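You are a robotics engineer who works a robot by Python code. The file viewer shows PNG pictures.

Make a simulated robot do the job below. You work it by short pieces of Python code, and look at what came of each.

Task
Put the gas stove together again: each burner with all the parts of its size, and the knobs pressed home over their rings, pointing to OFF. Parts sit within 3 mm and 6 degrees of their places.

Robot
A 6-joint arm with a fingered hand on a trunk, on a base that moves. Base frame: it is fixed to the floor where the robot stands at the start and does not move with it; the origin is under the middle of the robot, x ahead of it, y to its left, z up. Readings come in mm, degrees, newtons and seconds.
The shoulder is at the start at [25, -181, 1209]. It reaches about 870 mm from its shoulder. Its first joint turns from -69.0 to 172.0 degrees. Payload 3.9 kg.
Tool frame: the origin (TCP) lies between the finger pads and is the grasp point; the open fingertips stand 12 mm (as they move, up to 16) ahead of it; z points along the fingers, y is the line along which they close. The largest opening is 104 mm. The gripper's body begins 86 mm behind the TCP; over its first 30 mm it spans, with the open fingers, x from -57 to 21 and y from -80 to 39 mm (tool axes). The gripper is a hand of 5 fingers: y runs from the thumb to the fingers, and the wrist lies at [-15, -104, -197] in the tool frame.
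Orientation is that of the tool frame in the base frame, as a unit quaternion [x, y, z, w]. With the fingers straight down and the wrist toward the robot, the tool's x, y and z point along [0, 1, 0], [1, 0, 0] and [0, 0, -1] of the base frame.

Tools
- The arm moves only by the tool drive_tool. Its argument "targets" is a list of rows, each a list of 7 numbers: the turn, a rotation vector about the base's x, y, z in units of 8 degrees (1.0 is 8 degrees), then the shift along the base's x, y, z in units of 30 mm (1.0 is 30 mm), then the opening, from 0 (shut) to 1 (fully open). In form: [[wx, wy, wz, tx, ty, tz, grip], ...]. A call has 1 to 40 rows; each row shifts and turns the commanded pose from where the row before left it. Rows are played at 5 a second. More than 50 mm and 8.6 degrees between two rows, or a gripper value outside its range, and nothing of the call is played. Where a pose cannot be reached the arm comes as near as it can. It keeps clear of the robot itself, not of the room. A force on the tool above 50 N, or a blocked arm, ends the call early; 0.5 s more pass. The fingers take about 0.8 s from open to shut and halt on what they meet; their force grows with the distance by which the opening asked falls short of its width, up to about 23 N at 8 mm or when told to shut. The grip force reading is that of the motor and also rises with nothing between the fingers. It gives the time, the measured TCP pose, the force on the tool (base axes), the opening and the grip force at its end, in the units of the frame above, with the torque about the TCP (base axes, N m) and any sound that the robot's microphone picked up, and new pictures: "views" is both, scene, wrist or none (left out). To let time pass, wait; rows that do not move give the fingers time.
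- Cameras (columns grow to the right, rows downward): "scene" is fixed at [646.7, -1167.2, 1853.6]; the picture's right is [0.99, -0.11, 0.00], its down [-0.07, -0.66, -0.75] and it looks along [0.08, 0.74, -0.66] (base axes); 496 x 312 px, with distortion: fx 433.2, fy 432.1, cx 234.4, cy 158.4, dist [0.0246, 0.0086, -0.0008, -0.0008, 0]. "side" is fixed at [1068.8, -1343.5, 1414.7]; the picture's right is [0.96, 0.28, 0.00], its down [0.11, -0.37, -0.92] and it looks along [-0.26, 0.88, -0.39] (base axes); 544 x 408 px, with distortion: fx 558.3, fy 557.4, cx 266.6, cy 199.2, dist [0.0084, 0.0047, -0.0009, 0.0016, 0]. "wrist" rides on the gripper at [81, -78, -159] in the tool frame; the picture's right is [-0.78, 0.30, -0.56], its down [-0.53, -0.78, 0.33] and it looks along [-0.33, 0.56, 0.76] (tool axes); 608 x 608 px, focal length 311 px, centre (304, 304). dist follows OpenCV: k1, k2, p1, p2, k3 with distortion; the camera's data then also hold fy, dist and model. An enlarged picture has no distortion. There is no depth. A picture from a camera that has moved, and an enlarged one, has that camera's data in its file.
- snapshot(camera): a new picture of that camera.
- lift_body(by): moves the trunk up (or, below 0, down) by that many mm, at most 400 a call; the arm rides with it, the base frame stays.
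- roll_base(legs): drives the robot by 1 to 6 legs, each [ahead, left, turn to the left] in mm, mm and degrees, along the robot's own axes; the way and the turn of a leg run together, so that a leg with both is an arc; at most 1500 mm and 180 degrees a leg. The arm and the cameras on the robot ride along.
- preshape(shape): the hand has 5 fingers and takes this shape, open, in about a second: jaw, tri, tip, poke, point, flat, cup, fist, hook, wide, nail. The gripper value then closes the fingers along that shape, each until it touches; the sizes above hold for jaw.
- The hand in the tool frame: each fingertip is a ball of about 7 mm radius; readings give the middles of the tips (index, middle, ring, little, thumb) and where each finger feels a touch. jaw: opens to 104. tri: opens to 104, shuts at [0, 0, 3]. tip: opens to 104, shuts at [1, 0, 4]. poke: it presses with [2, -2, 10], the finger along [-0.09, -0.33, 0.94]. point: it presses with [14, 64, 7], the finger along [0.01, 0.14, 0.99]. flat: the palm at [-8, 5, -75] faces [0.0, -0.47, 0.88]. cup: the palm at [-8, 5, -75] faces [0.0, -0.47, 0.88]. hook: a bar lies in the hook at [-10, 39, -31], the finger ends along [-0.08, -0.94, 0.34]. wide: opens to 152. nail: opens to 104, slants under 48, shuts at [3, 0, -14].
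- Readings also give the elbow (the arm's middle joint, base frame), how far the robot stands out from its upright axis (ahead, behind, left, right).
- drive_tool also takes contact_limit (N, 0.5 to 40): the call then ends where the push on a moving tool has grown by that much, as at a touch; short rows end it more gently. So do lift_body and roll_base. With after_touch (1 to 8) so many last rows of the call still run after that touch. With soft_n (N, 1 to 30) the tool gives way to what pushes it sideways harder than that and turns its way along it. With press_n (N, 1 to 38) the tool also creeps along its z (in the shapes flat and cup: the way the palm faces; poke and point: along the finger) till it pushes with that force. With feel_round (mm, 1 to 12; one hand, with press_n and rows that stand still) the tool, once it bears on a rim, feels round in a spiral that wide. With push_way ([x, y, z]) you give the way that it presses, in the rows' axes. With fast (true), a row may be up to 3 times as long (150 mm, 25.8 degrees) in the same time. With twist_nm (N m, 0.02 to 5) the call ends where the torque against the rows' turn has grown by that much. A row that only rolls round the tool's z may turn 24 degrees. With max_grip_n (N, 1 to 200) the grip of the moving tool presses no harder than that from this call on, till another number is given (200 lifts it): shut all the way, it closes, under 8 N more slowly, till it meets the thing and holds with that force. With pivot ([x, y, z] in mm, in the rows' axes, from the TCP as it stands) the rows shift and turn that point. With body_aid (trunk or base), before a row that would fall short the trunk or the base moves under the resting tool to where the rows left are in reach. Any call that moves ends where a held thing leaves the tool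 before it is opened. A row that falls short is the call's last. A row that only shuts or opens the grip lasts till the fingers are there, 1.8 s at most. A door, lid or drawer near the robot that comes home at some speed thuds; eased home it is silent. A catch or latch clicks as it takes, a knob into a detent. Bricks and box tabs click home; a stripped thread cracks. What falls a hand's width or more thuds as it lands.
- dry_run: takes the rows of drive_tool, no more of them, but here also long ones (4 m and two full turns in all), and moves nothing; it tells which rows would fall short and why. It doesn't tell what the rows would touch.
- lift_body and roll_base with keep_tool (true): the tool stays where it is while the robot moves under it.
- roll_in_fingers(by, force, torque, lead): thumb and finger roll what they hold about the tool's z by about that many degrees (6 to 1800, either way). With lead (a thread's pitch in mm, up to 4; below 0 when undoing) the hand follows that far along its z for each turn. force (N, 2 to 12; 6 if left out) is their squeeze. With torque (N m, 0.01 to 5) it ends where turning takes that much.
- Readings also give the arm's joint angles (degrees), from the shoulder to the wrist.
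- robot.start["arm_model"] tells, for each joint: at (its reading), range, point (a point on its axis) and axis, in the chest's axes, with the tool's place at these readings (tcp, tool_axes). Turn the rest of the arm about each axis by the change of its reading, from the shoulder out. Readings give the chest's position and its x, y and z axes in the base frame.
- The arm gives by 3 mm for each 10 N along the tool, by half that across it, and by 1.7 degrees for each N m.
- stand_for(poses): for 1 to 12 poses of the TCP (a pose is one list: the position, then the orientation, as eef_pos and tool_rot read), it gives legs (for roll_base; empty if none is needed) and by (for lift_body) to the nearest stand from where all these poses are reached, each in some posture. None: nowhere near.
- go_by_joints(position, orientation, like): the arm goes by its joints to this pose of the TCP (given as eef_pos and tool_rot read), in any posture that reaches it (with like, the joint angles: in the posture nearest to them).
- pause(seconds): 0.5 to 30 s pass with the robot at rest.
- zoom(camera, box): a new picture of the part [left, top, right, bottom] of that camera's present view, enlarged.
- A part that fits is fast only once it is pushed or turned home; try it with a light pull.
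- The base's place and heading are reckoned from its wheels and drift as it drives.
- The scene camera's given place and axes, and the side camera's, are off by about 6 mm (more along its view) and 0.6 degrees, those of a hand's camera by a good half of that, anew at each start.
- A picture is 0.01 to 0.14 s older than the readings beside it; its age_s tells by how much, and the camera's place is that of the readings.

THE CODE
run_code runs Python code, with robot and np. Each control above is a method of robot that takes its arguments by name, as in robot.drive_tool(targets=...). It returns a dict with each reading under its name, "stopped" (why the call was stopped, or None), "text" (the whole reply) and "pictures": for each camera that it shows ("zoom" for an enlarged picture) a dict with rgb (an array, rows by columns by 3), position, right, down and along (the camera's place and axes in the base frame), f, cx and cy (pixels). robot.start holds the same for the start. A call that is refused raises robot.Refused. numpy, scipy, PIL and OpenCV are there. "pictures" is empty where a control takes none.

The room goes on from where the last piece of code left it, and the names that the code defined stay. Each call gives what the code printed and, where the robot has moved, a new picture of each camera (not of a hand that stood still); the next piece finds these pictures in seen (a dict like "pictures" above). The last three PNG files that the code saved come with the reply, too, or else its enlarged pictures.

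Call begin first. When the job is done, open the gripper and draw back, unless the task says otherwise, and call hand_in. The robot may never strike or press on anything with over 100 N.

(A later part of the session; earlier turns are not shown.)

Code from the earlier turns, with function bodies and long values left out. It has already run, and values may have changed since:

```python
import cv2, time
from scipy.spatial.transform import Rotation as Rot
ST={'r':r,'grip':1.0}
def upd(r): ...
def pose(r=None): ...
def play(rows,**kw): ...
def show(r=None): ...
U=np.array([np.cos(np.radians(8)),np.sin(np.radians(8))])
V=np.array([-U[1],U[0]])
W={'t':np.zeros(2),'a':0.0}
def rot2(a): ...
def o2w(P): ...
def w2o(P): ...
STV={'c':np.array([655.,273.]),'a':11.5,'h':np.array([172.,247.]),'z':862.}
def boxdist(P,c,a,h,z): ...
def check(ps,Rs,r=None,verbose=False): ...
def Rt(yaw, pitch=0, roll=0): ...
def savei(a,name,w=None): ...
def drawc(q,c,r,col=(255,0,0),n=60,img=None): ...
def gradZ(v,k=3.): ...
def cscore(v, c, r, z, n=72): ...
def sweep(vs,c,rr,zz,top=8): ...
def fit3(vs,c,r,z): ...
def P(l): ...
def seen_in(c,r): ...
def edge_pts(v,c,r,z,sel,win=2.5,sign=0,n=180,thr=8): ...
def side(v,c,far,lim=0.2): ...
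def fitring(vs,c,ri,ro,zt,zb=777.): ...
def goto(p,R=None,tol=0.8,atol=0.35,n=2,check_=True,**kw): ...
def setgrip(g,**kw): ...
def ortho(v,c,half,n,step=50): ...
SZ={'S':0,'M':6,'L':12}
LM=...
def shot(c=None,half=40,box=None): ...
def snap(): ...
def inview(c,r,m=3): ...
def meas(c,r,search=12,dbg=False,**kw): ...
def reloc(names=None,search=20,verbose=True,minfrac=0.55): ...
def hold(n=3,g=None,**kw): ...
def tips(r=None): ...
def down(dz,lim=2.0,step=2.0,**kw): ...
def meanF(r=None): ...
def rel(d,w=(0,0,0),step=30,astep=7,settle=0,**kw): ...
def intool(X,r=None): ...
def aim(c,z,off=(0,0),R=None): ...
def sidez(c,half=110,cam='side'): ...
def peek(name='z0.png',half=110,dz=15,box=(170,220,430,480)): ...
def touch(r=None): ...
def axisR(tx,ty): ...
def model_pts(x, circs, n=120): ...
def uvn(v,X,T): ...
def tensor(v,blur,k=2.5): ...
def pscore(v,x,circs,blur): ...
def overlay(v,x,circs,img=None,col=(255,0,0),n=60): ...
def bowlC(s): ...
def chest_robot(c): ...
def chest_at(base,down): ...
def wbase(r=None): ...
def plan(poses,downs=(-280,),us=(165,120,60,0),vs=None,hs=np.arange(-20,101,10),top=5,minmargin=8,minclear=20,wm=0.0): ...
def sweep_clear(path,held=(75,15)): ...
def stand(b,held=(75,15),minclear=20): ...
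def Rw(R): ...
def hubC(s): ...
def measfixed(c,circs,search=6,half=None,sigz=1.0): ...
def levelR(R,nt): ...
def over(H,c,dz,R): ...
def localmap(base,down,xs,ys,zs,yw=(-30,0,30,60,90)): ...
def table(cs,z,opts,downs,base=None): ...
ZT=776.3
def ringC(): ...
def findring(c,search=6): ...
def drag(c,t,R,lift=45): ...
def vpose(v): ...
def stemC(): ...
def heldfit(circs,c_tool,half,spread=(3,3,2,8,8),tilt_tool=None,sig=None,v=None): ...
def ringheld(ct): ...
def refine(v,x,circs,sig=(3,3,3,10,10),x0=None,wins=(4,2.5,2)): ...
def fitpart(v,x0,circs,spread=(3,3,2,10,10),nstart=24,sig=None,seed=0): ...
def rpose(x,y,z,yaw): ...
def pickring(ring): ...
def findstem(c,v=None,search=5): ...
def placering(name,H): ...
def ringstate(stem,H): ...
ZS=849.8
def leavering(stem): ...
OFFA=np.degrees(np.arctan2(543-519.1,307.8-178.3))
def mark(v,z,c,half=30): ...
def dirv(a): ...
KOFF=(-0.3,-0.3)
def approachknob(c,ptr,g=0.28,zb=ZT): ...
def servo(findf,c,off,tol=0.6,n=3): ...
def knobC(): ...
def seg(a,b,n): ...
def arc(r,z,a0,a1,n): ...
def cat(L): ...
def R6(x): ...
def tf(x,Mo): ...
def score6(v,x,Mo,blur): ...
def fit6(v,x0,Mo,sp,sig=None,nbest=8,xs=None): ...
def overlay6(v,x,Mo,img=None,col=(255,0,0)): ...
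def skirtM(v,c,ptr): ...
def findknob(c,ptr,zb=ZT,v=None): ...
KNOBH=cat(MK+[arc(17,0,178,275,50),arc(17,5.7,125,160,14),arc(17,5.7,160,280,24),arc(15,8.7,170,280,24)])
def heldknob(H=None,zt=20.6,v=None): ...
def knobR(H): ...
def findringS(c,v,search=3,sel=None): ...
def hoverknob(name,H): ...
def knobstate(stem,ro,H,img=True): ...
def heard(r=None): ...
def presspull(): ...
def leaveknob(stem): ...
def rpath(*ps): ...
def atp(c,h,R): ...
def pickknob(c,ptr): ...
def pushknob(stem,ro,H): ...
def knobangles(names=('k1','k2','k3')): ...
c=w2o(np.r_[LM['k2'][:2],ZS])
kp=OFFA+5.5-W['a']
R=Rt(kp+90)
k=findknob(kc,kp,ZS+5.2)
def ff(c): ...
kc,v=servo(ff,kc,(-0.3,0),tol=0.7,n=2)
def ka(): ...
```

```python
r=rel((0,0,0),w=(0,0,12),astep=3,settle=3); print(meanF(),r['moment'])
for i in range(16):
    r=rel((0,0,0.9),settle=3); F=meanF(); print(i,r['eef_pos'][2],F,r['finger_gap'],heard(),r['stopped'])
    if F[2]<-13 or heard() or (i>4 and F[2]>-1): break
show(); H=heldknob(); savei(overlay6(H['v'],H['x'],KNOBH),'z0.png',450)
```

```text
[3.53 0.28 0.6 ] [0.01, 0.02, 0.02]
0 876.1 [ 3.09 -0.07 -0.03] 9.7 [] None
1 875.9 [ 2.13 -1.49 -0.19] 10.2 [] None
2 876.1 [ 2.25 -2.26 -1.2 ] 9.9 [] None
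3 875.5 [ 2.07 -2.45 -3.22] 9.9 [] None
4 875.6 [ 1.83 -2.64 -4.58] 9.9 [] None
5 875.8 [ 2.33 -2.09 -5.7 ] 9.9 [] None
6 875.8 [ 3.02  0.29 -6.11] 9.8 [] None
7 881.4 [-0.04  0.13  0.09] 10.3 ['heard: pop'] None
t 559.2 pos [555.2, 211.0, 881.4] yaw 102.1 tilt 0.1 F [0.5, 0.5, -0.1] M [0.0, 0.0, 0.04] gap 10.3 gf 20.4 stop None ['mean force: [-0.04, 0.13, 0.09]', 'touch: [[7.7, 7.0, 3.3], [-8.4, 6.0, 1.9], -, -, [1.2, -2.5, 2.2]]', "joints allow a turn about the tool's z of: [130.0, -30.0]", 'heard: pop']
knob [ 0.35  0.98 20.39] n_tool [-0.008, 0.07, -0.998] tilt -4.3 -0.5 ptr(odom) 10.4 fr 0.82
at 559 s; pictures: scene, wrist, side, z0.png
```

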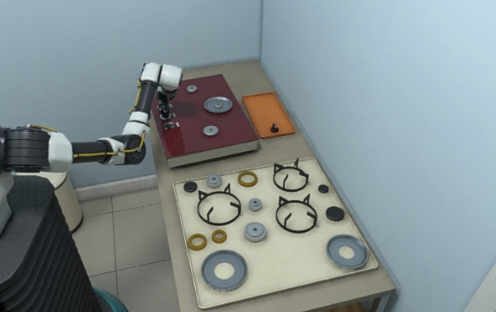

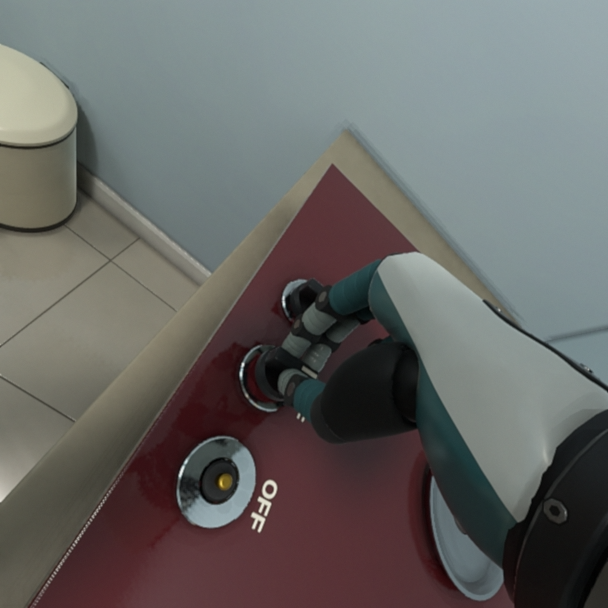

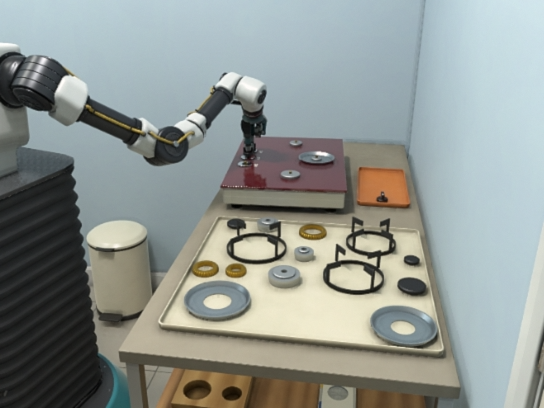

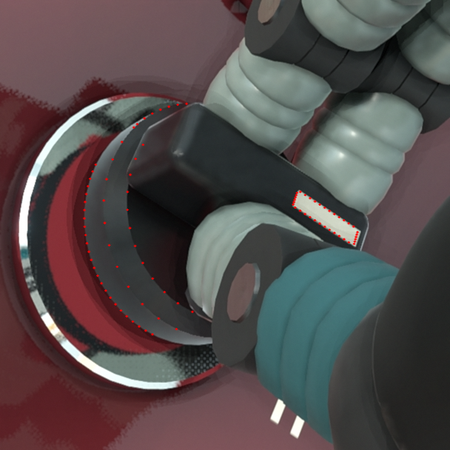

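```python
def seatknob(stem,ro,H):
    for i in range(14):
        H,d=knobstate(stem,ro,H,img=False); p,R=vpose(H['v'])
        Rk=R6(H['x']); Rd=Rot.from_euler('z',OFFA-W['a'],degrees=True).as_matrix(); w=np.degrees(Rot.from_matrix(Rd@Rk.T).as_rotvec())
        print('  rot err',w)
        piv=list(H['x'][:3]+Rk@[0,0,4]-p)
        if d[2]<12.5: w[:2]*=0.5
        if np.abs(w).max()>1.2 or (d[2]>12.3 and np.hypot(*d[:2])>0.6):
            r=rel((-d[0]*.8,-d[1]*.8,0) if d[2]>12.3 else (0,0,0),w=w*0.9,astep=2,pivot=piv)
            if heard(): break
            if i<3 and d[2]>10: continue
        r=down(2.5 if d[2]>9.5 else 1.2,lim=4,step=0.6); print('  z',r['eef_pos'][2],r['wrist_force'],heard())
        if heard(): break
        if r['stopped']: print('  blocked'); return H,False
    H,d=knobstate(stem,ro,H); return H,d[2]<6
stem=np.r_[kc[:2],ZS]; rel((0,0,3)); H,ok=seatknob(stem,np.array([0.3,-0.55,0]),H); print(ok)
```

```text
knob [ 0.32  0.99 20.38] n_tool [-0.005, 0.067, -0.998] tilt -4.1 -0.5 ptr(odom) 10.7 fr 0.74
knob-stem [-0.21 -0.03 14.02] 0.96
  rot err [ 4.11  0.4  -3.72]
knob [ 0.5   0.99 20.34] n_tool [-0.014, 0.067, -0.998] tilt -0.5 0.8 ptr(odom) 8.5 fr 0.78
knob-stem [-0.45  0.89 14.01] 0.93
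  rot err [ 0.48 -0.77 -1.52]
knob [ 0.53  0.99 20.36] n_tool [-0.015, 0.065, -0.998] tilt 0.3 -0.3 ptr(odom) 7.1 fr 0.77
knob-stem [-0.07  0.6  14.18] 0.93
  rot err [-0.29  0.29 -0.1 ]
knob [ 0.3   0.93 20.35] n_tool [-0.013, 0.066, -0.998] tilt -0.2 -0.2 ptr(odom) 7.7 fr 0.79
knob-stem [ 0.26  0.64 13.85] 0.92
  rot err [ 0.2   0.19 -0.7 ]
  z 882.0 [0.2, 0.4, -0.6] []
knob [ 0.26  0.92 20.36] n_tool [-0.012, 0.067, -0.998] tilt -0.4 -0.1 ptr(odom) 7.4 fr 0.80
knob-stem [ 0.47 -0.47 11.54] 0.93
  rot err [ 0.41  0.12 -0.44]
  z 881.4 [-0.6, 0.6, 0.9] []
knob [ 0.25  0.84 20.36] n_tool [-0.013, 0.07, -0.997] tilt -0.5 -0.1 ptr(odom) 7.2 fr 0.82
knob-stem [ 0.05 -0.13  8.23] 0.90
  rot err [ 0.54  0.14 -0.21]
  z 878.6 [-0.6, 0.6, -0.1] []
knob [ 0.24  0.86 20.37] n_tool [-0.013, 0.071, -0.997] tilt -0.5 -0.2 ptr(odom) 7.1 fr 0.83
knob-stem [0.01 0.28 6.91] 0.82
  rot err [ 0.49  0.16 -0.16]
  z 878.2 [0.7, 0.2, -0.1] []
knob [ 0.24  0.9  20.38] n_tool [-0.013, 0.07, -0.997] tilt -0.4 -0.2 ptr(odom) 7.2 fr 0.81
knob-stem [-0.15  0.06  6.39] 0.89
  rot err [ 0.43  0.24 -0.28]
  z 877.3 [-0.3, 0.2, -0.6] []
knob [ 0.23  0.89 20.36] n_tool [-0.012, 0.069, -0.997] tilt -0.4 -0.1 ptr(odom) 7.2 fr 0.82
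knob-stem [-0.1   0.17  4.95] 0.88
  rot err [ 0.37  0.13 -0.2 ]
  z 875.4 [0.7, 1.1, 0.4] []
knob [-0.13  1.3  20.39] n_tool [-0.0, 0.055, -0.998] tilt 0.5 -0.8 ptr(odom) 7.5 fr 0.86
knob-stem [-0.09 -0.12  4.52] 0.78
  rot err [-0.48  0.82 -0.55]
  z 875.3 [0.7, 0.0, 1.2] []
knob [ 0.1   1.02 20.32] n_tool [-0.009, 0.065, -0.998] tilt -0.1 -0.3 ptr(odom) 7.4 fr 0.82
knob-stem [0.3  0.31 2.89] 0.82
  rot err [ 0.12  0.25 -0.43]
  z 875.0 [1.9, 2.7, 2.8] ['heard: snap']
knob [ 0.59  0.92 20.32] n_tool [-0.05, 0.088, -0.995] tilt -1.6 1.9 ptr(odom) 8.1 fr 0.80
knob-stem [0.16 0.38 2.39] 0.83
True
at 569 s; pictures: scene, wrist, side, z0.png
```

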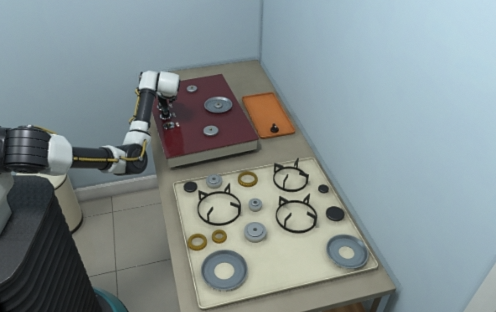

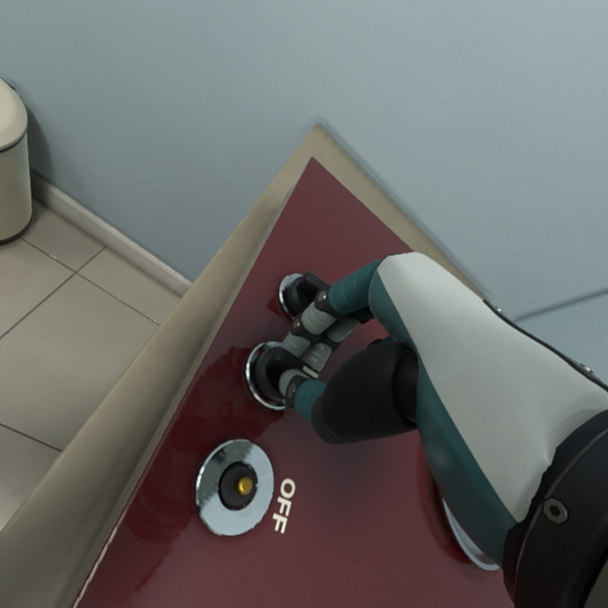

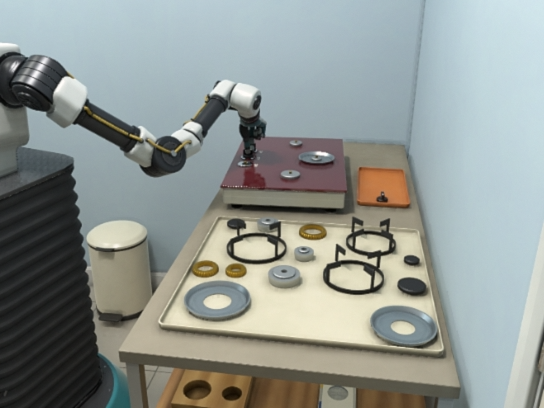

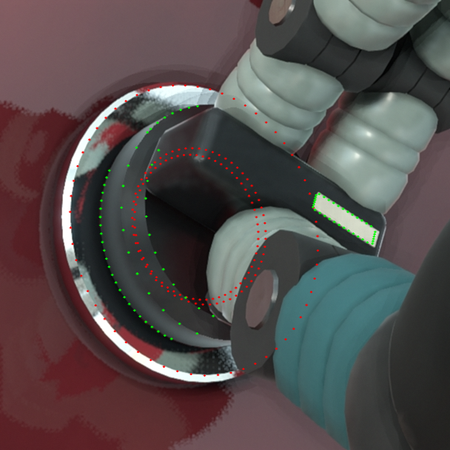

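```python
def tug():
    for i in range(8):
        r=rel((0,0,0.7),settle=3); F=meanF()
        if F[2]<-2 or heard(): break
    print('tug',F,heard()); rel((0,0,-0.7*(i+1)+0.7))
tug(); im=leaveknob(stem)
rel((0,0,25)); goto(*rpose(560,-480,945,-35),n=0)
stand((148,90,50),held=(65,12))
goto(w2o((930,200,890)),Rw(Rt(5)),n=0); snap()
kB=findknob(w2o((957,191,0)),-82-W['a'],v=shot(w2o((957,191,790)),50)); print(o2w(kB[0]),kB[1],kB[3]['L'])
W['t']=np.array([957.,191.])-rot2(W['a'])@kB[0][:2]
savei(im,'z0.png',400)
```

```text
tug [ 1.09  4.44 -2.69] []
knob left: pointer(world) 9.3 fit [555.52 210.61 854.56  -0.71   0.15   5.78] 0.87 vs ring [ 0.41 -0.46  4.98]
stand [144.1  97.7  50.7] u 156 sweep 26 36 None gap 26.4 gf 0.1
[962.03 201.21 776.3 ] -84.26695905294739 11.16530486163882
at 588 s; pictures: scene, wrist, side, z0.png
```

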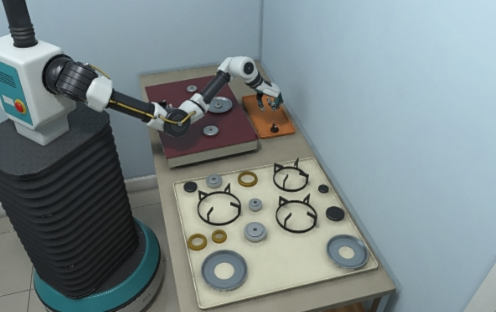

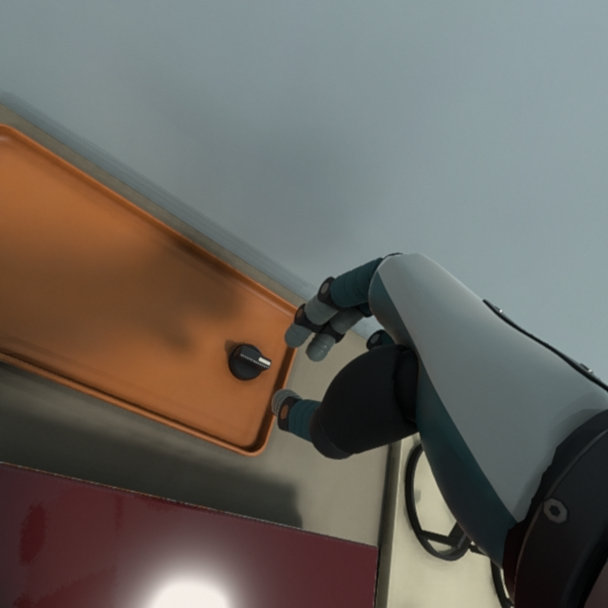

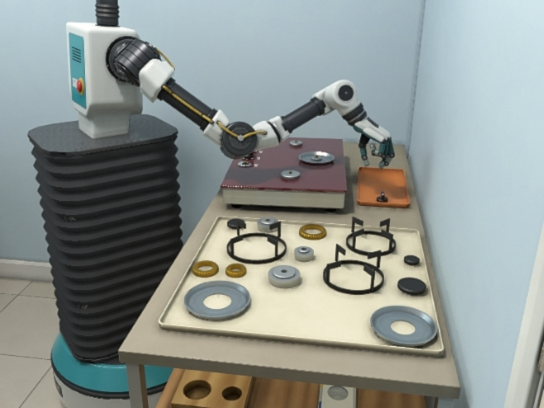

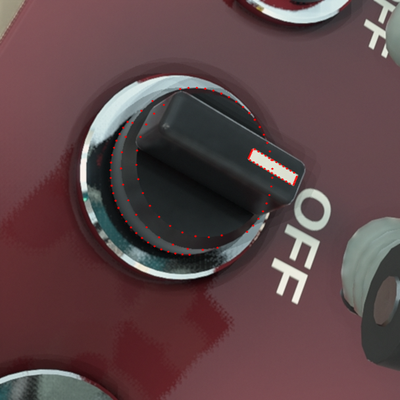

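```python
OBST={'knobs':(np.array([531.,243.]),10.5,np.array([22,88.]),882.)}
CYL={}
TRAYZ={'z':835}
def envdist(P,tray_z=None):
    d=boxdist(P,U*779+V*(-28),8,np.array([299,669.]),776)
    d=np.minimum(d,boxdist(P,np.array([846.,-267]),8,np.array([270,252.]),TRAYZ['z']))
    d=np.minimum(d,boxdist(P,STV['c'],STV['a'],STV['h'],STV['z']))
    d=np.minimum(d,1076-P[...,:2]@U)
    for o in OBST.values(): d=np.minimum(d,boxdist(P,*o))
    for c,r_,z in CYL.values():
        l=np.stack([np.linalg.norm(P[...,:2]-c,axis=-1)-r_,P[...,2]-z],-1); d=np.minimum(d,np.linalg.norm(np.maximum(l,0),axis=-1)+np.minimum(l.max(-1),0))
    return d
R=Rt(kB[1]+90); check([aim(kB[0],846,KOFF,R),aim(kB[0],797,KOFF,R)],[R,R],verbose=True)
def approachknob(c,ptr,g=0.28,zb=ZT):
    R=Rt(ptr+90); setgrip(g)
    goto(aim(c,zb+40,KOFF,R),R,step=20)
    def ff(c): k=findknob(c,ptr,zb); assert abs(k[3]['L']-11)<0.8; return k[0],1,k[2]
    c,v=servo(ff,c,KOFF,tol=0.9,n=2)
    r=rel((0,0,zb+20.6-pose()[0][2]),step=4,contact_limit=3); c,v=servo(ff,c,KOFF,tol=0.7,n=2); return c,ptr
H=pickknob(kB[0],kB[1])
p,R=pose(); goto((p[0]-40,p[1]+20,945),Rw(Rt(10)),n=0)
stand((50,-390,82),held=(65,22)); reloc(['hubS','hubM','hubL'],search=30); H=heldknob(H)
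stem,ro,H=hoverknob('k1',H); show()
```

```text
[980. 143. 846.] err 0.0 margin 46 clear 61 [ 48.  31.   0.  57.   7. -69.  26.]
[980. 143. 797.] err 0.0 margin 48 clear 41 [ 46.  30.   0.  50.   6. -62.  26.]
servo 2 err [0.19 0.25] fr 1.00 z 776.3
servo 0 err [ 0.22 -0.17] fr 1.00 z 776.3
t 595.5 pos [978.6, 141.1, 799.3] yaw 5.8 tilt 0.3 F [0.2, -0.1, 1.4] M [-0.02, -0.01, 0.0] gap 11.9 gf 17.8 stop None ['mean force: [0.06, -0.02, 0.1]', 'touch: [[8.8, 7.3, 3.2], [-8.1, 6.3, 3.1], -, -, [1.2, -3.0, 1.6]]', "joints allow a turn about the tool's z of: [40.0, -40.0]"]
knob [ 1.51  0.3  20.61] n_tool [-0.021, 0.064, -0.998] tilt 1.0 3.8 ptr(odom) -86.3 fr 0.92
stand [  44.6 -397.5   81.3] u -11 sweep 55 11 None gap 10.3 gf 18.1
reloc ['hubS', 'hubM'] t [-12.7    2.86] a 3.67 res [0.55 0.55]
knob [ 1.58  0.33 20.62] n_tool [-0.011, 0.057, -0.998] tilt -1.8 3.1 ptr(odom) -54.8 fr 0.85
reloc ['r1'] t [-13.09  -0.7 ] a 3.67 res [0.]
ring [566.96 142.51 849.84] 0.74 stem-ring [ 0.38 -0.5   0.01] 0.54
knob [ 1.46  0.27 20.63] n_tool [-0.007, 0.057, -0.998] tilt -0.2 -0.5 ptr(odom) 7.1 fr 0.86
knob [ 1.5   0.25 20.65] n_tool [-0.01, 0.059, -0.998] tilt -0.2 0.3 ptr(odom) 7.1 fr 0.89
knob-stem [-1.45  0.41 13.39] 0.94
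knob [ 1.5   0.24 20.64] n_tool [-0.009, 0.059, -0.998] tilt -0.2 0.3 ptr(odom) 7.1 fr 0.85
knob-stem [-0.14 -0.85 13.35] 0.96
knob [ 1.45  0.26 20.67] n_tool [-0.008, 0.06, -0.998] tilt -0.2 0.0 ptr(odom) 7.0 fr 0.90
knob-stem [ 0.43  0.03 13.51] 0.84
t 613.7 pos [569.3, 142.0, 884.6] yaw 99.5 tilt 3.2 F [-0.6, -1.1, 0.3] M [-0.02, 0.01, 0.0] gap 10.3 gf 18.0 stop None ['touch: [[9.1, 6.7, 2.9], [-8.0, 5.9, 2.5], -, -, [0.9, -3.8, 1.7]]', "joints allow a turn about the tool's z of: [130.0, -30.0]"]
at 614 s; pictures: scene, wrist, side, z0.png
```

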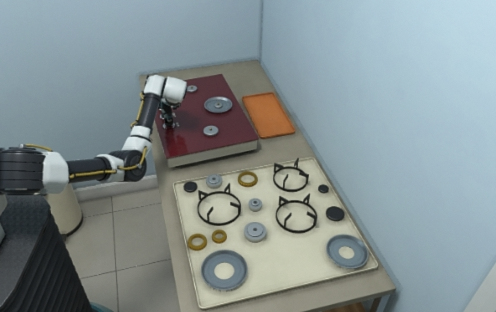

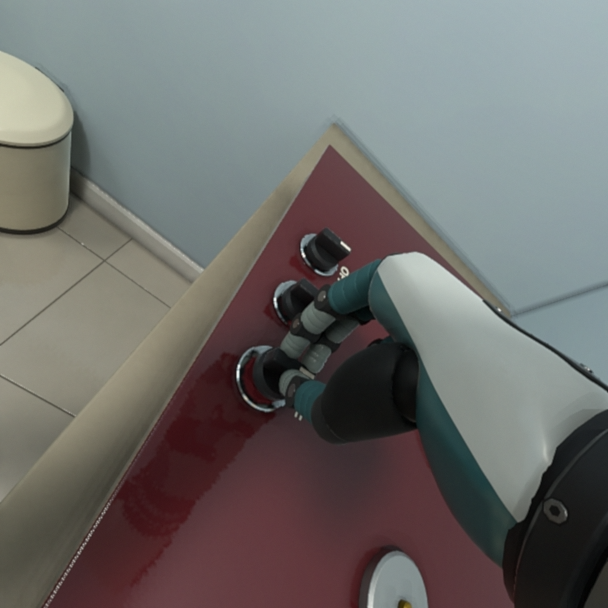

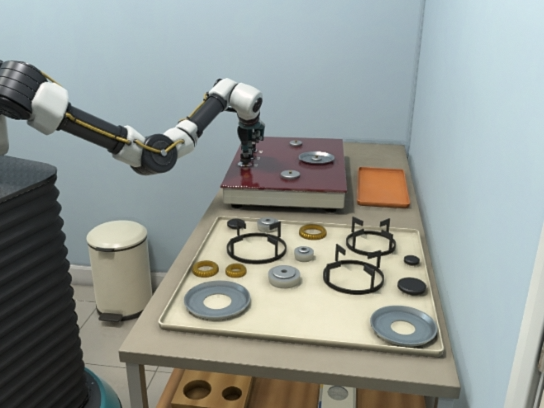

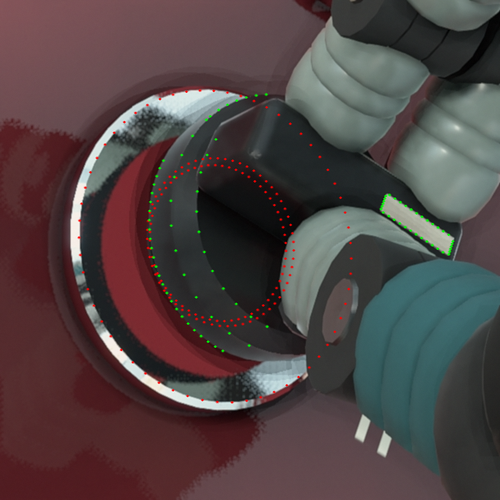

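```python
import io, contextlib
buf=io.StringIO()
with contextlib.redirect_stdout(buf): H,ok=seatknob(stem,ro,H)
print('\n'.join(buf.getvalue().split('\n')[-9:]),ok)
if ok:
    tug(); im=leaveknob(stem)
    goto(w2o((580,225,935)),Rw(Rt(60)),n=0); reloc(['r1','r2','r3','hubM','hubS'],search=6,minfrac=0.45); print(knobangles())
    c=w2o((540,243,ZS)); v=shot(c+[0,0,15],110); a=sidez((535,243,865),90)['rgb']
    savei(np.hstack([ortho(v,c+[0,0,28.8],100,500,step=2000),cv2.resize(a,(663,500))]),'z0.png')
```

```text
rot err [ 0.52 -0.31 -0.12]
  z 878.3 [-1.4, -0.1, 2.2] []
knob [ 1.63  0.05 20.62] n_tool [-0.013, 0.068, -0.998] tilt -0.7 0.4 ptr(odom) 6.8 fr 0.91
knob-stem [-0.18 -0.32  6.2 ] 0.61
  rot err [ 0.7  -0.43 -0.02]
  z 878.7 [-2.4, -0.6, 1.6] ['heard: snap']
knob [ 1.7  -0.03 20.61] n_tool [-0.005, 0.07, -0.998] tilt -0.8 -0.0 ptr(odom) 6.8 fr 0.92
knob-stem [-0.62 -0.76  6.63] 0.67
 False
at 620 s; pictures: scene, wrist, side, z0.png
```

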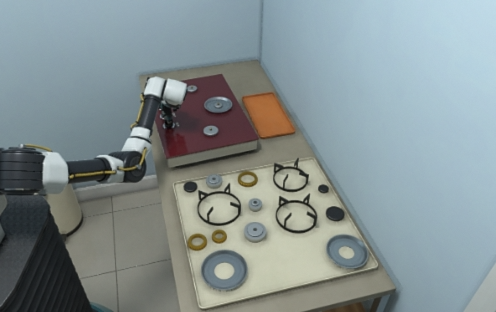

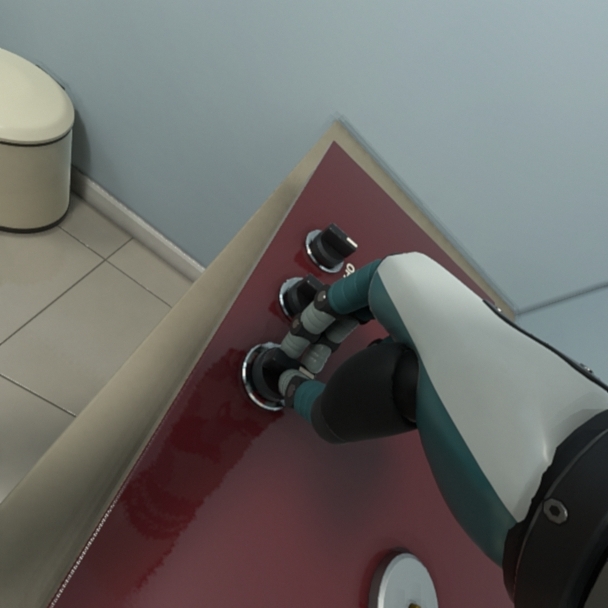

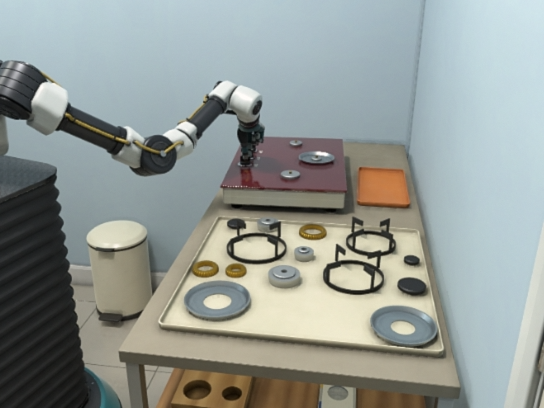

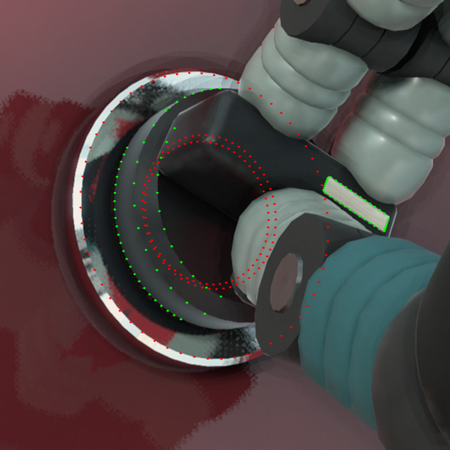

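```python
for i in range(7):
    r=rel((0,0,-0.8),settle=3); F=meanF(); print('press',r['eef_pos'][2],F,heard())
    if F[2]>7: break
rel((0,0,0.8*(i+1))); tug(); im=leaveknob(stem)
goto(w2o((580,225,935)),Rw(Rt(60)),n=0); reloc(['r1','r2','r3','hubM','hubS'],search=6,minfrac=0.45); print(knobangles())
c=w2o((540,243,ZS)); v=shot(c+[0,0,15],110); a=sidez((535,243,865),70)['rgb']
savei(np.hstack([ortho(v,c+[0,0,28.8],100,500,step=2000),cv2.resize(a,(663,500))]),'z0.png')
```

```text
press 878.4 [-3.36 -1.02  3.47] []
press 878.5 [-3.29 -0.69  3.2 ] []
press 878.3 [-3.45 -0.88  5.4 ] []
press 878.4 [-4.03 -1.3   5.08] []
press 878.3 [-2.64 -2.41  6.8 ] []
press 878.3 [-2.15 -1.95  6.8 ] []
press 877.0 [-2.4  -3.65  7.84] []
tug [-1.15 -1.19 -4.21] []
knob left: pointer(world) 10.8 fit [567.5  142.76 853.97  -0.73   0.15   7.18] 0.86 vs ring [ 0.38 -0.22  4.69]
reloc ['r1', 'r2', 'r3', 'hubM', 'hubS'] t [-12.81   2.14] a 3.52 res [0.41 0.62 0.49 0.43 0.46]
{'k1': np.float64(-41.1), 'k2': np.float64(-1.3), 'k3': np.float64(1.4)}
at 637 s; pictures: scene, wrist, side, z0.png
```

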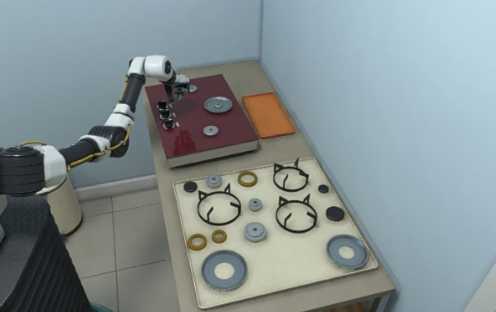

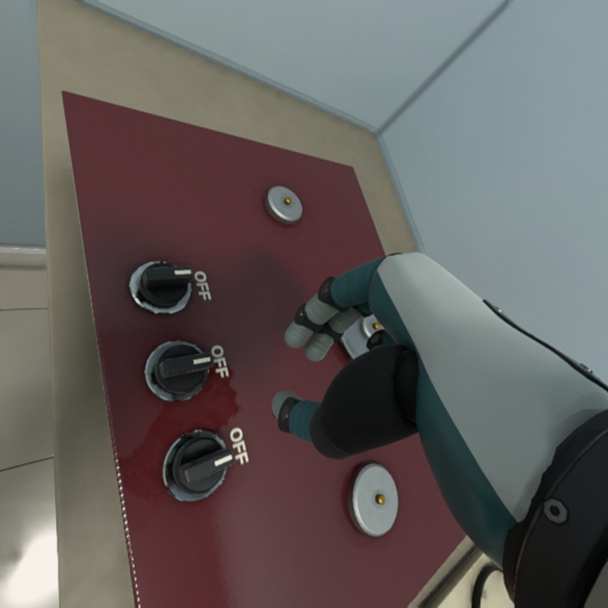

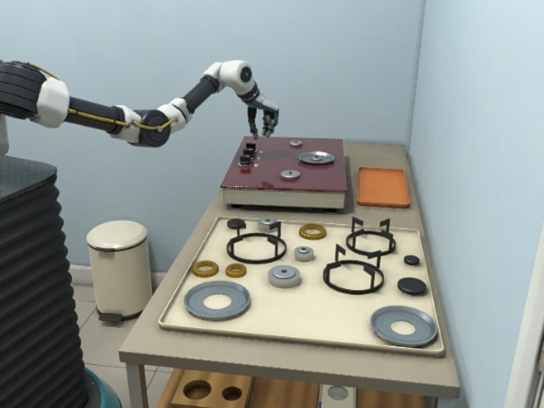

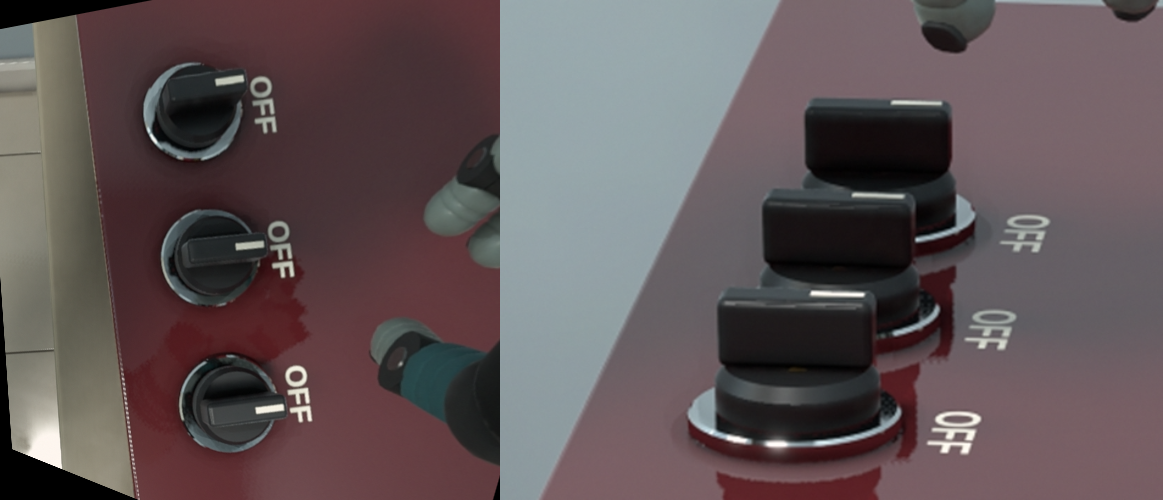

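```python
for k_ in ('ring2','ring3','bowlS','k1','k2','k3'): LM['_'+k_]=LM.pop(k_)
STEMS={k:LM.pop('_'+k) for k in ('k1','k2','k3')}
for k_ in [k for k in LM if k.startswith('_')]: LM.pop(k_)
o=plan([((688,-445,z),Rt(53)) for z in (930,778)],us=(160,120,60,20),top=3)
print('place L'); o2=plan([((698.7,120,z),Rt(53)) for z in (930,852)],us=(160,120,60,20),top=3)
print('both'); plan([((688,-445,z),Rt(y_)) for z,y_ in ((778,53),(930,53))]+[((700,-150,930),Rt(55))]+[((698.7,120,z),Rt(65)) for z in (930,852)],us=(160,120,80,40,0),vs=np.arange(-800,-200,25),hs=np.arange(0,91,5),downs=(-320,-280,-240),top=3,minmargin=3)
```

```text
[  60. -281.   20. -280.] margin 22 clear 48 sing 86 [ 24.  33.   0.  89.  53. -77. -32.]
[  53. -231.   20. -280.] margin 27 clear 48 sing 76 [ 24.  40.   0.  84.  61. -75. -37.]
[ 152. -217.   10. -280.] margin 23 clear 48 sing 73 [ 16.  33.   0. 102.  56. -80. -34.]
place L
[  72. -372.   80. -280.] margin 32 clear 90 sing 90 [ 41.  33.   0.  69.  18. -72.  15.]
[  79. -421.   80. -280.] margin 37 clear 95 sing 73 [ 53.  27.   0.  53.  11. -67.  11.]
[  72. -372.   70. -280.] margin 36 clear 95 sing 83 [ 54.  18.   0.  56.   8. -69.   7.]
both
[  71. -217.   25. -280.] margin 3 clear 48 sing 12 [ 71. -19.   0.  26.   9. -60. -27.]
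at 637 s; pictures: none, as the robot has not moved
```

```python
goto(*rpose(640,-250,945,-5),n=0)
stand((60,-260,20),held=(65,12)); show()
R=Rw(Rt(53)); goto(w2o((720,-440,900)),R,n=0); upd(robot.preshape(shape='wide')); ST['grip']=1
reloc(['bodyL','bodyS','bowlL','bowlM','crownS','crownL','bodyM','capL'],search=30)
def findbowl(s):
    def f(c):
        snap(); v=shot(np.r_[c[:2],ZT+5],60+SZ[s]); x,fr=fitpart(v,np.r_[c[:2],ZT,0,0],bowlC(s),spread=(6,6,1.5,.05,.05),sig=(8,8,1,.05,.05),nstart=12); return x,fr,v
    return f
c=w2o(np.r_[LM['bowlL'][:2],ZT]); R=Rw(Rt(53)); goto(aim(c,815,(-2.5,0),R),R,n=0); r=hold(3); print(r['fingertips'])
c,v=servo(findbowl('L'),c,(-2.5,-0.3),tol=1,n=2)
savei(ortho(v,np.r_[c[:2],ZT],115,600,step=50),'z0.png')
```

```text
stand [  64.3 -260.9   21.7] u 27 sweep 51 51 None gap 25.9 gf 0.1
t 643.1 pos [745.4, -298.8, 945.1] yaw 13.6 tilt 0.3 F [-0.1, -0.1, -0.1] M [0.01, 0.0, 0.01] gap 25.9 gf 0.1 stop None []
reloc ['bodyL', 'bodyS', 'bowlL', 'crownS', 'crownL', 'bodyM'] t [-12.1   -0.12] a 2.95 res [0.39 0.44 1.21 0.23 0.52 0.29]
[[4.8, 82.7, -14.9], [-11.5, 83.2, -13.4], [-27.4, 84.0, -17.4], [-46.2, 76.8, -37.6], [0.0, -83.5, -14.2]]
servo 1 err [ 0.44 -0.7 ] fr 0.59 z 777.6
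at 649 s; pictures: scene, wrist, side, z0.png
```

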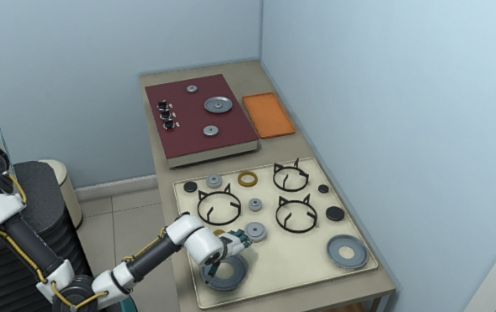

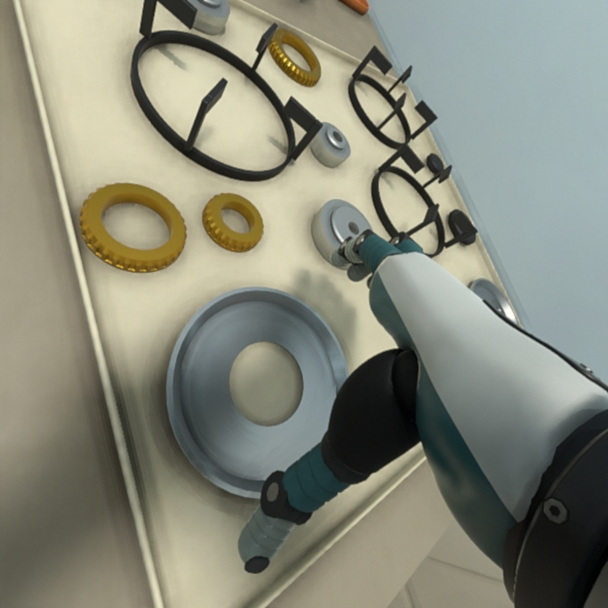

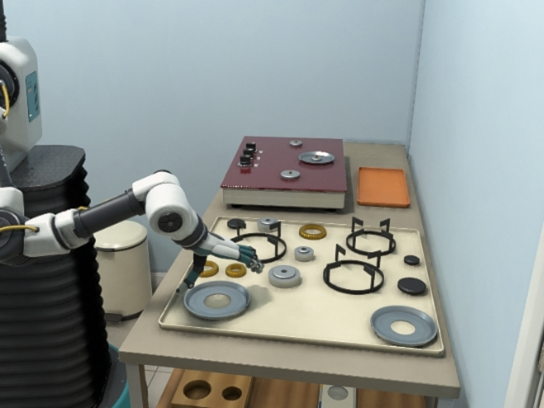

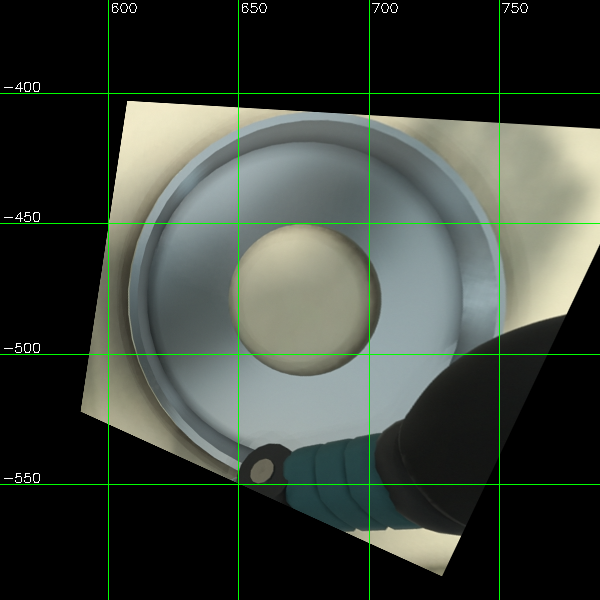

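```python
bowl=c.copy(); bowl[2]=ZT
rel((0,0,25)); upd(robot.preshape(shape='nail')); ST['grip']=1; setgrip(0.46); r=hold(5); print(r['finger_gap'],r['fingertips'][0],r['fingertips'][4])
def pickbowl(s,bowl,R,F=8):
    off=(1.0,37.2+SZ[s])
    goto(aim(bowl,800,off,R),R,step=20,n=0); c,v=servo(findbowl(s),bowl,off,tol=1,n=1)
    goto(aim(c,783,off,R),R,step=6,n=0,contact_limit=3); c,v=servo(findbowl(s),c,off,tol=0.8,n=2)
    r=down(18,lim=2.5,step=1.5); r=hold(3,press_n=3); print('down at',r['eef_pos'],touch())
    if r['eef_pos'][2]>771: raise RuntimeError('tips too high')
    r=play([[0]*6+[0.0]]*3,max_grip_n=F,press_n=3); show(); print(r['fingertips'][0],r['fingertips'][4])
    r=rel((0,0,8),step=2); show(); print(r['fingertips'][0],r['fingertips'][4])
    return heldfit(bowlC(s),(off[0],off[1],-7.5),60+SZ[s],spread=(5,4,3,8,8))
H=pickbowl('L',bowl,R)
peek(half=100,box=(190,200,430,440))
```

```text
48.9 [1.6, 30.2, -14.5] [1.2, -31.4, -14.4]
servo 1 err [-0.23 -0.88] fr 0.59 z 777.1
servo 1 err [-0.17 -0.12] fr 0.53 z 776.1
down at [642.9, -519.9, 768.8] [[4.5, 27.4, -5.7], None, None, None, [-3.2, -25.7, -6.3]]
t 662.2 pos [644.1, -520.9, 767.0] yaw 50.3 tilt 0.2 F [0.6, 0.1, 2.4] M [0.08, -0.04, 0.0] gap 35.4 gf 7.9 stop None ['mean force: [0.48, 0.41, 2.16]', 'touch: [[-0.2, 20.1, -8.6], -, -, -, [1.8, -20.0, -16.0]]', "joints allow a turn about the tool's z of: [150.0, -70.0]"]
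[2.6, 23.6, -15.0] [1.4, -25.8, -16.1]
t 664.2 pos [643.2, -518.9, 775.2] yaw 50.4 tilt 0.1 F [-0.2, 0.3, 0.6] M [0.09, -0.08, 0.04] gap 31.6 gf 8.0 stop None ['touch: [[-0.7, 17.3, -9.3], -, -, -, [2.3, -18.8, -18.0]]', "joints allow a turn about the tool's z of: [150.0, -60.0]"]
[2.0, 22.0, -15.2] [1.5, -24.2, -14.7]
held [-0.4  46.15 -8.25] tilt(world) -4.0 3.9 n_tool [-0.011, 0.097, -0.995] fr 0.51
at 664 s; pictures: scene, wrist, side, z0.png
```

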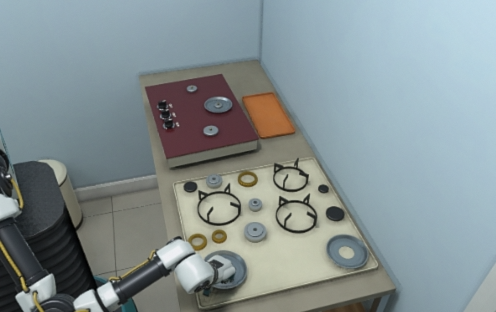

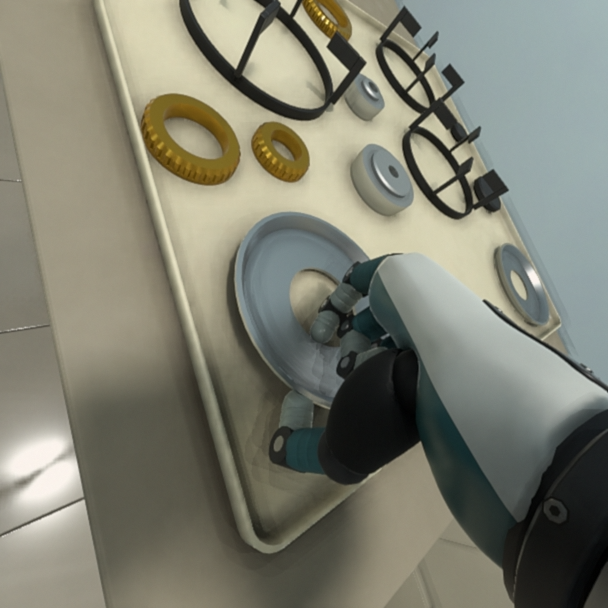

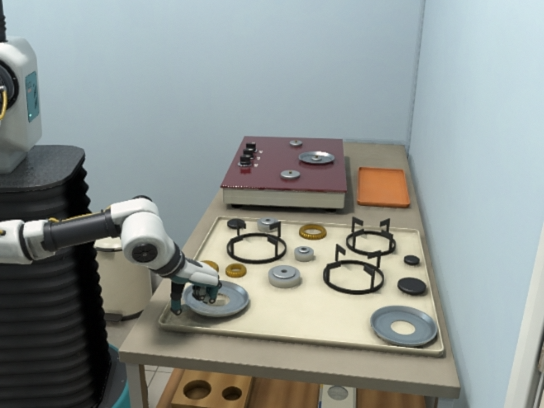

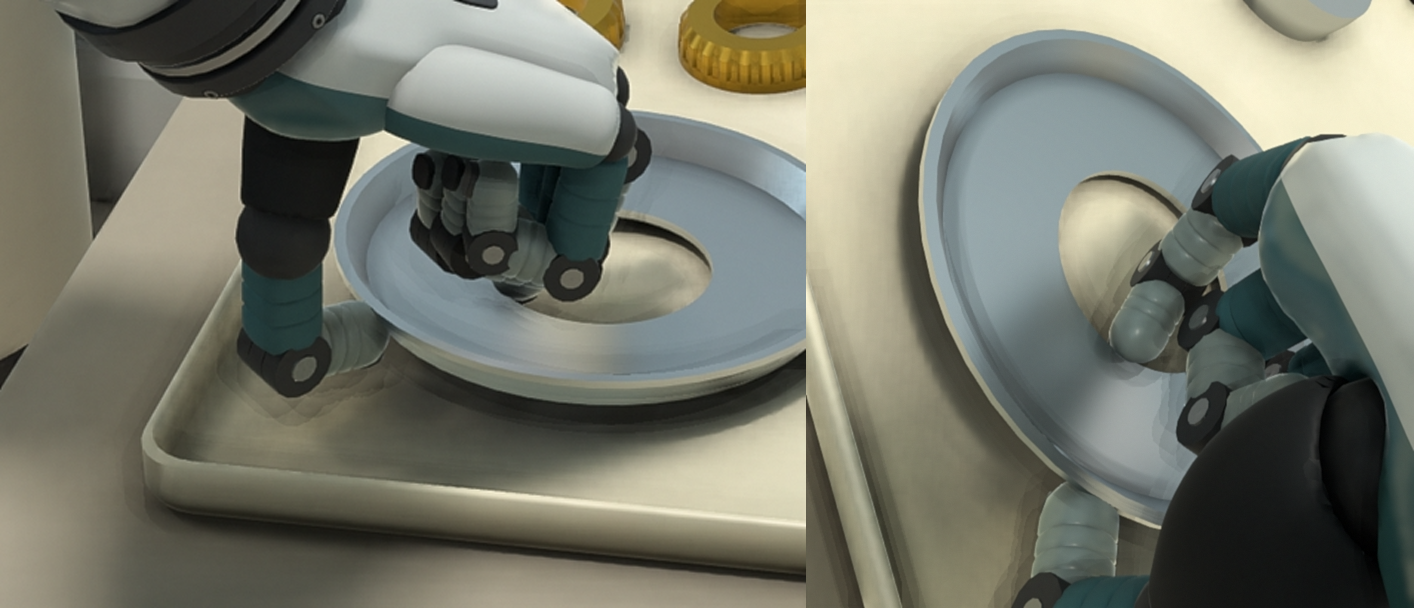

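```python
def putback(dz=8):
    r=down(dz+2,lim=2.5,step=1); rel((0,0,0.7)); setgrip(0.46); hold(3); rel((0,0,20),step=5)
putback()
def pickbowl(s,bowl,R,F=7,lift=8):
    zt=-7.5
    def tp(c,h): return np.r_[c[:2],ZT+h]-R@np.array([1.0,37.2+SZ[s],zt+(37.2+SZ[s]-21)*R[2,1]])
    def sv(c,h,n,tol):
        for i in range(n+1):
            x,fr,v=findbowl(s)(c); c=x[:3]; e=tp(c,h)-vpose(v)[0]
            if np.hypot(*e[:2])<tol or i==n: break
            rel((e[0]*.9,e[1]*.9,0))
        print('err',e,'%.2f'%fr); return c
    goto(tp(bowl,28),R,step=20,n=0); c=sv(bowl,28,1,1)
    goto(tp(c,13),R,step=6,n=0,contact_limit=3); c=sv(c,13,2,0.8)
    r=down(17,lim=2.5,step=1.5); r=hold(3,press_n=2); print('down at',r['eef_pos'],touch(),tips()[[0,4],2])
    if tips()[0,2]>785.5: raise RuntimeError('tips too high')
    r=play([[0]*6+[0.0]]*3,max_grip_n=F,press_n=2); show(); print(r['fingertips'][0],r['fingertips'][4])
    r=rel((0,0,lift),step=2); show(); print(r['fingertips'][0],r['fingertips'][4])
    return heldfit(bowlC(s),(1,36+SZ[s],-10),60+SZ[s],spread=(5,4,4,8,8),tilt_tool=R.T@[0,0,1.])
x,fr,v=findbowl('L')(bowl); print(x,fr); bowl=x[:3]
H=pickbowl('L',bowl,Rw(Rt(53,-5.5))); print(H['x'])
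peek(half=100,box=(190,200,430,440))
```

```text
[ 673.62 -482.8   776.01   -0.01    0.  ] 0.55625
err [ 0.3  -0.61  2.41] 0.55
err [0.39 0.04 1.12] 0.52
down at [643.3, -523.7, 770.2] [[3.6, 29.0, -6.7], None, None, None, None] [780.95 787.25]
t 679.1 pos [643.2, -523.9, 770.2] yaw 50.4 tilt 5.6 F [-0.1, 1.0, 2.8] M [0.01, -0.04, 0.03] gap 33.6 gf 7.0 stop None ['mean force: [-0.89, 0.38, 4.01]', 'touch: [[-1.8, 19.0, -7.6], -, -, -, [1.9, -20.0, -12.4]]', "joints allow a turn about the tool's z of: [150.0, -60.0]"]
[2.6, 24.6, -14.5] [1.7, -24.7, -15.1]
t 680.4 pos [644.1, -522.8, 775.2] yaw 50.3 tilt 5.7 F [0.3, -0.3, 0.9] M [-0.01, -0.05, 0.03] gap 17.7 gf 7.3 stop stopped in row 4: the held thing left the tool; the commanded pose is now the measured one ["joints allow a turn about the tool's z of: [150.0, -60.0]", 'stopped in row 4: the held thing left the tool; the commanded pose is now the measured one']
[3.6, 11.9, -15.5] [2.8, -16.2, -16.9]
held [ 0.11 53.13 -8.18] tilt(world) 0.4 0.3 n_tool [-0.006, -0.102, -0.995] fr 0.45
[ 677.38 -481.25  775.45    0.38    0.28]
at 681 s; pictures: scene, wrist, side, z0.png
```

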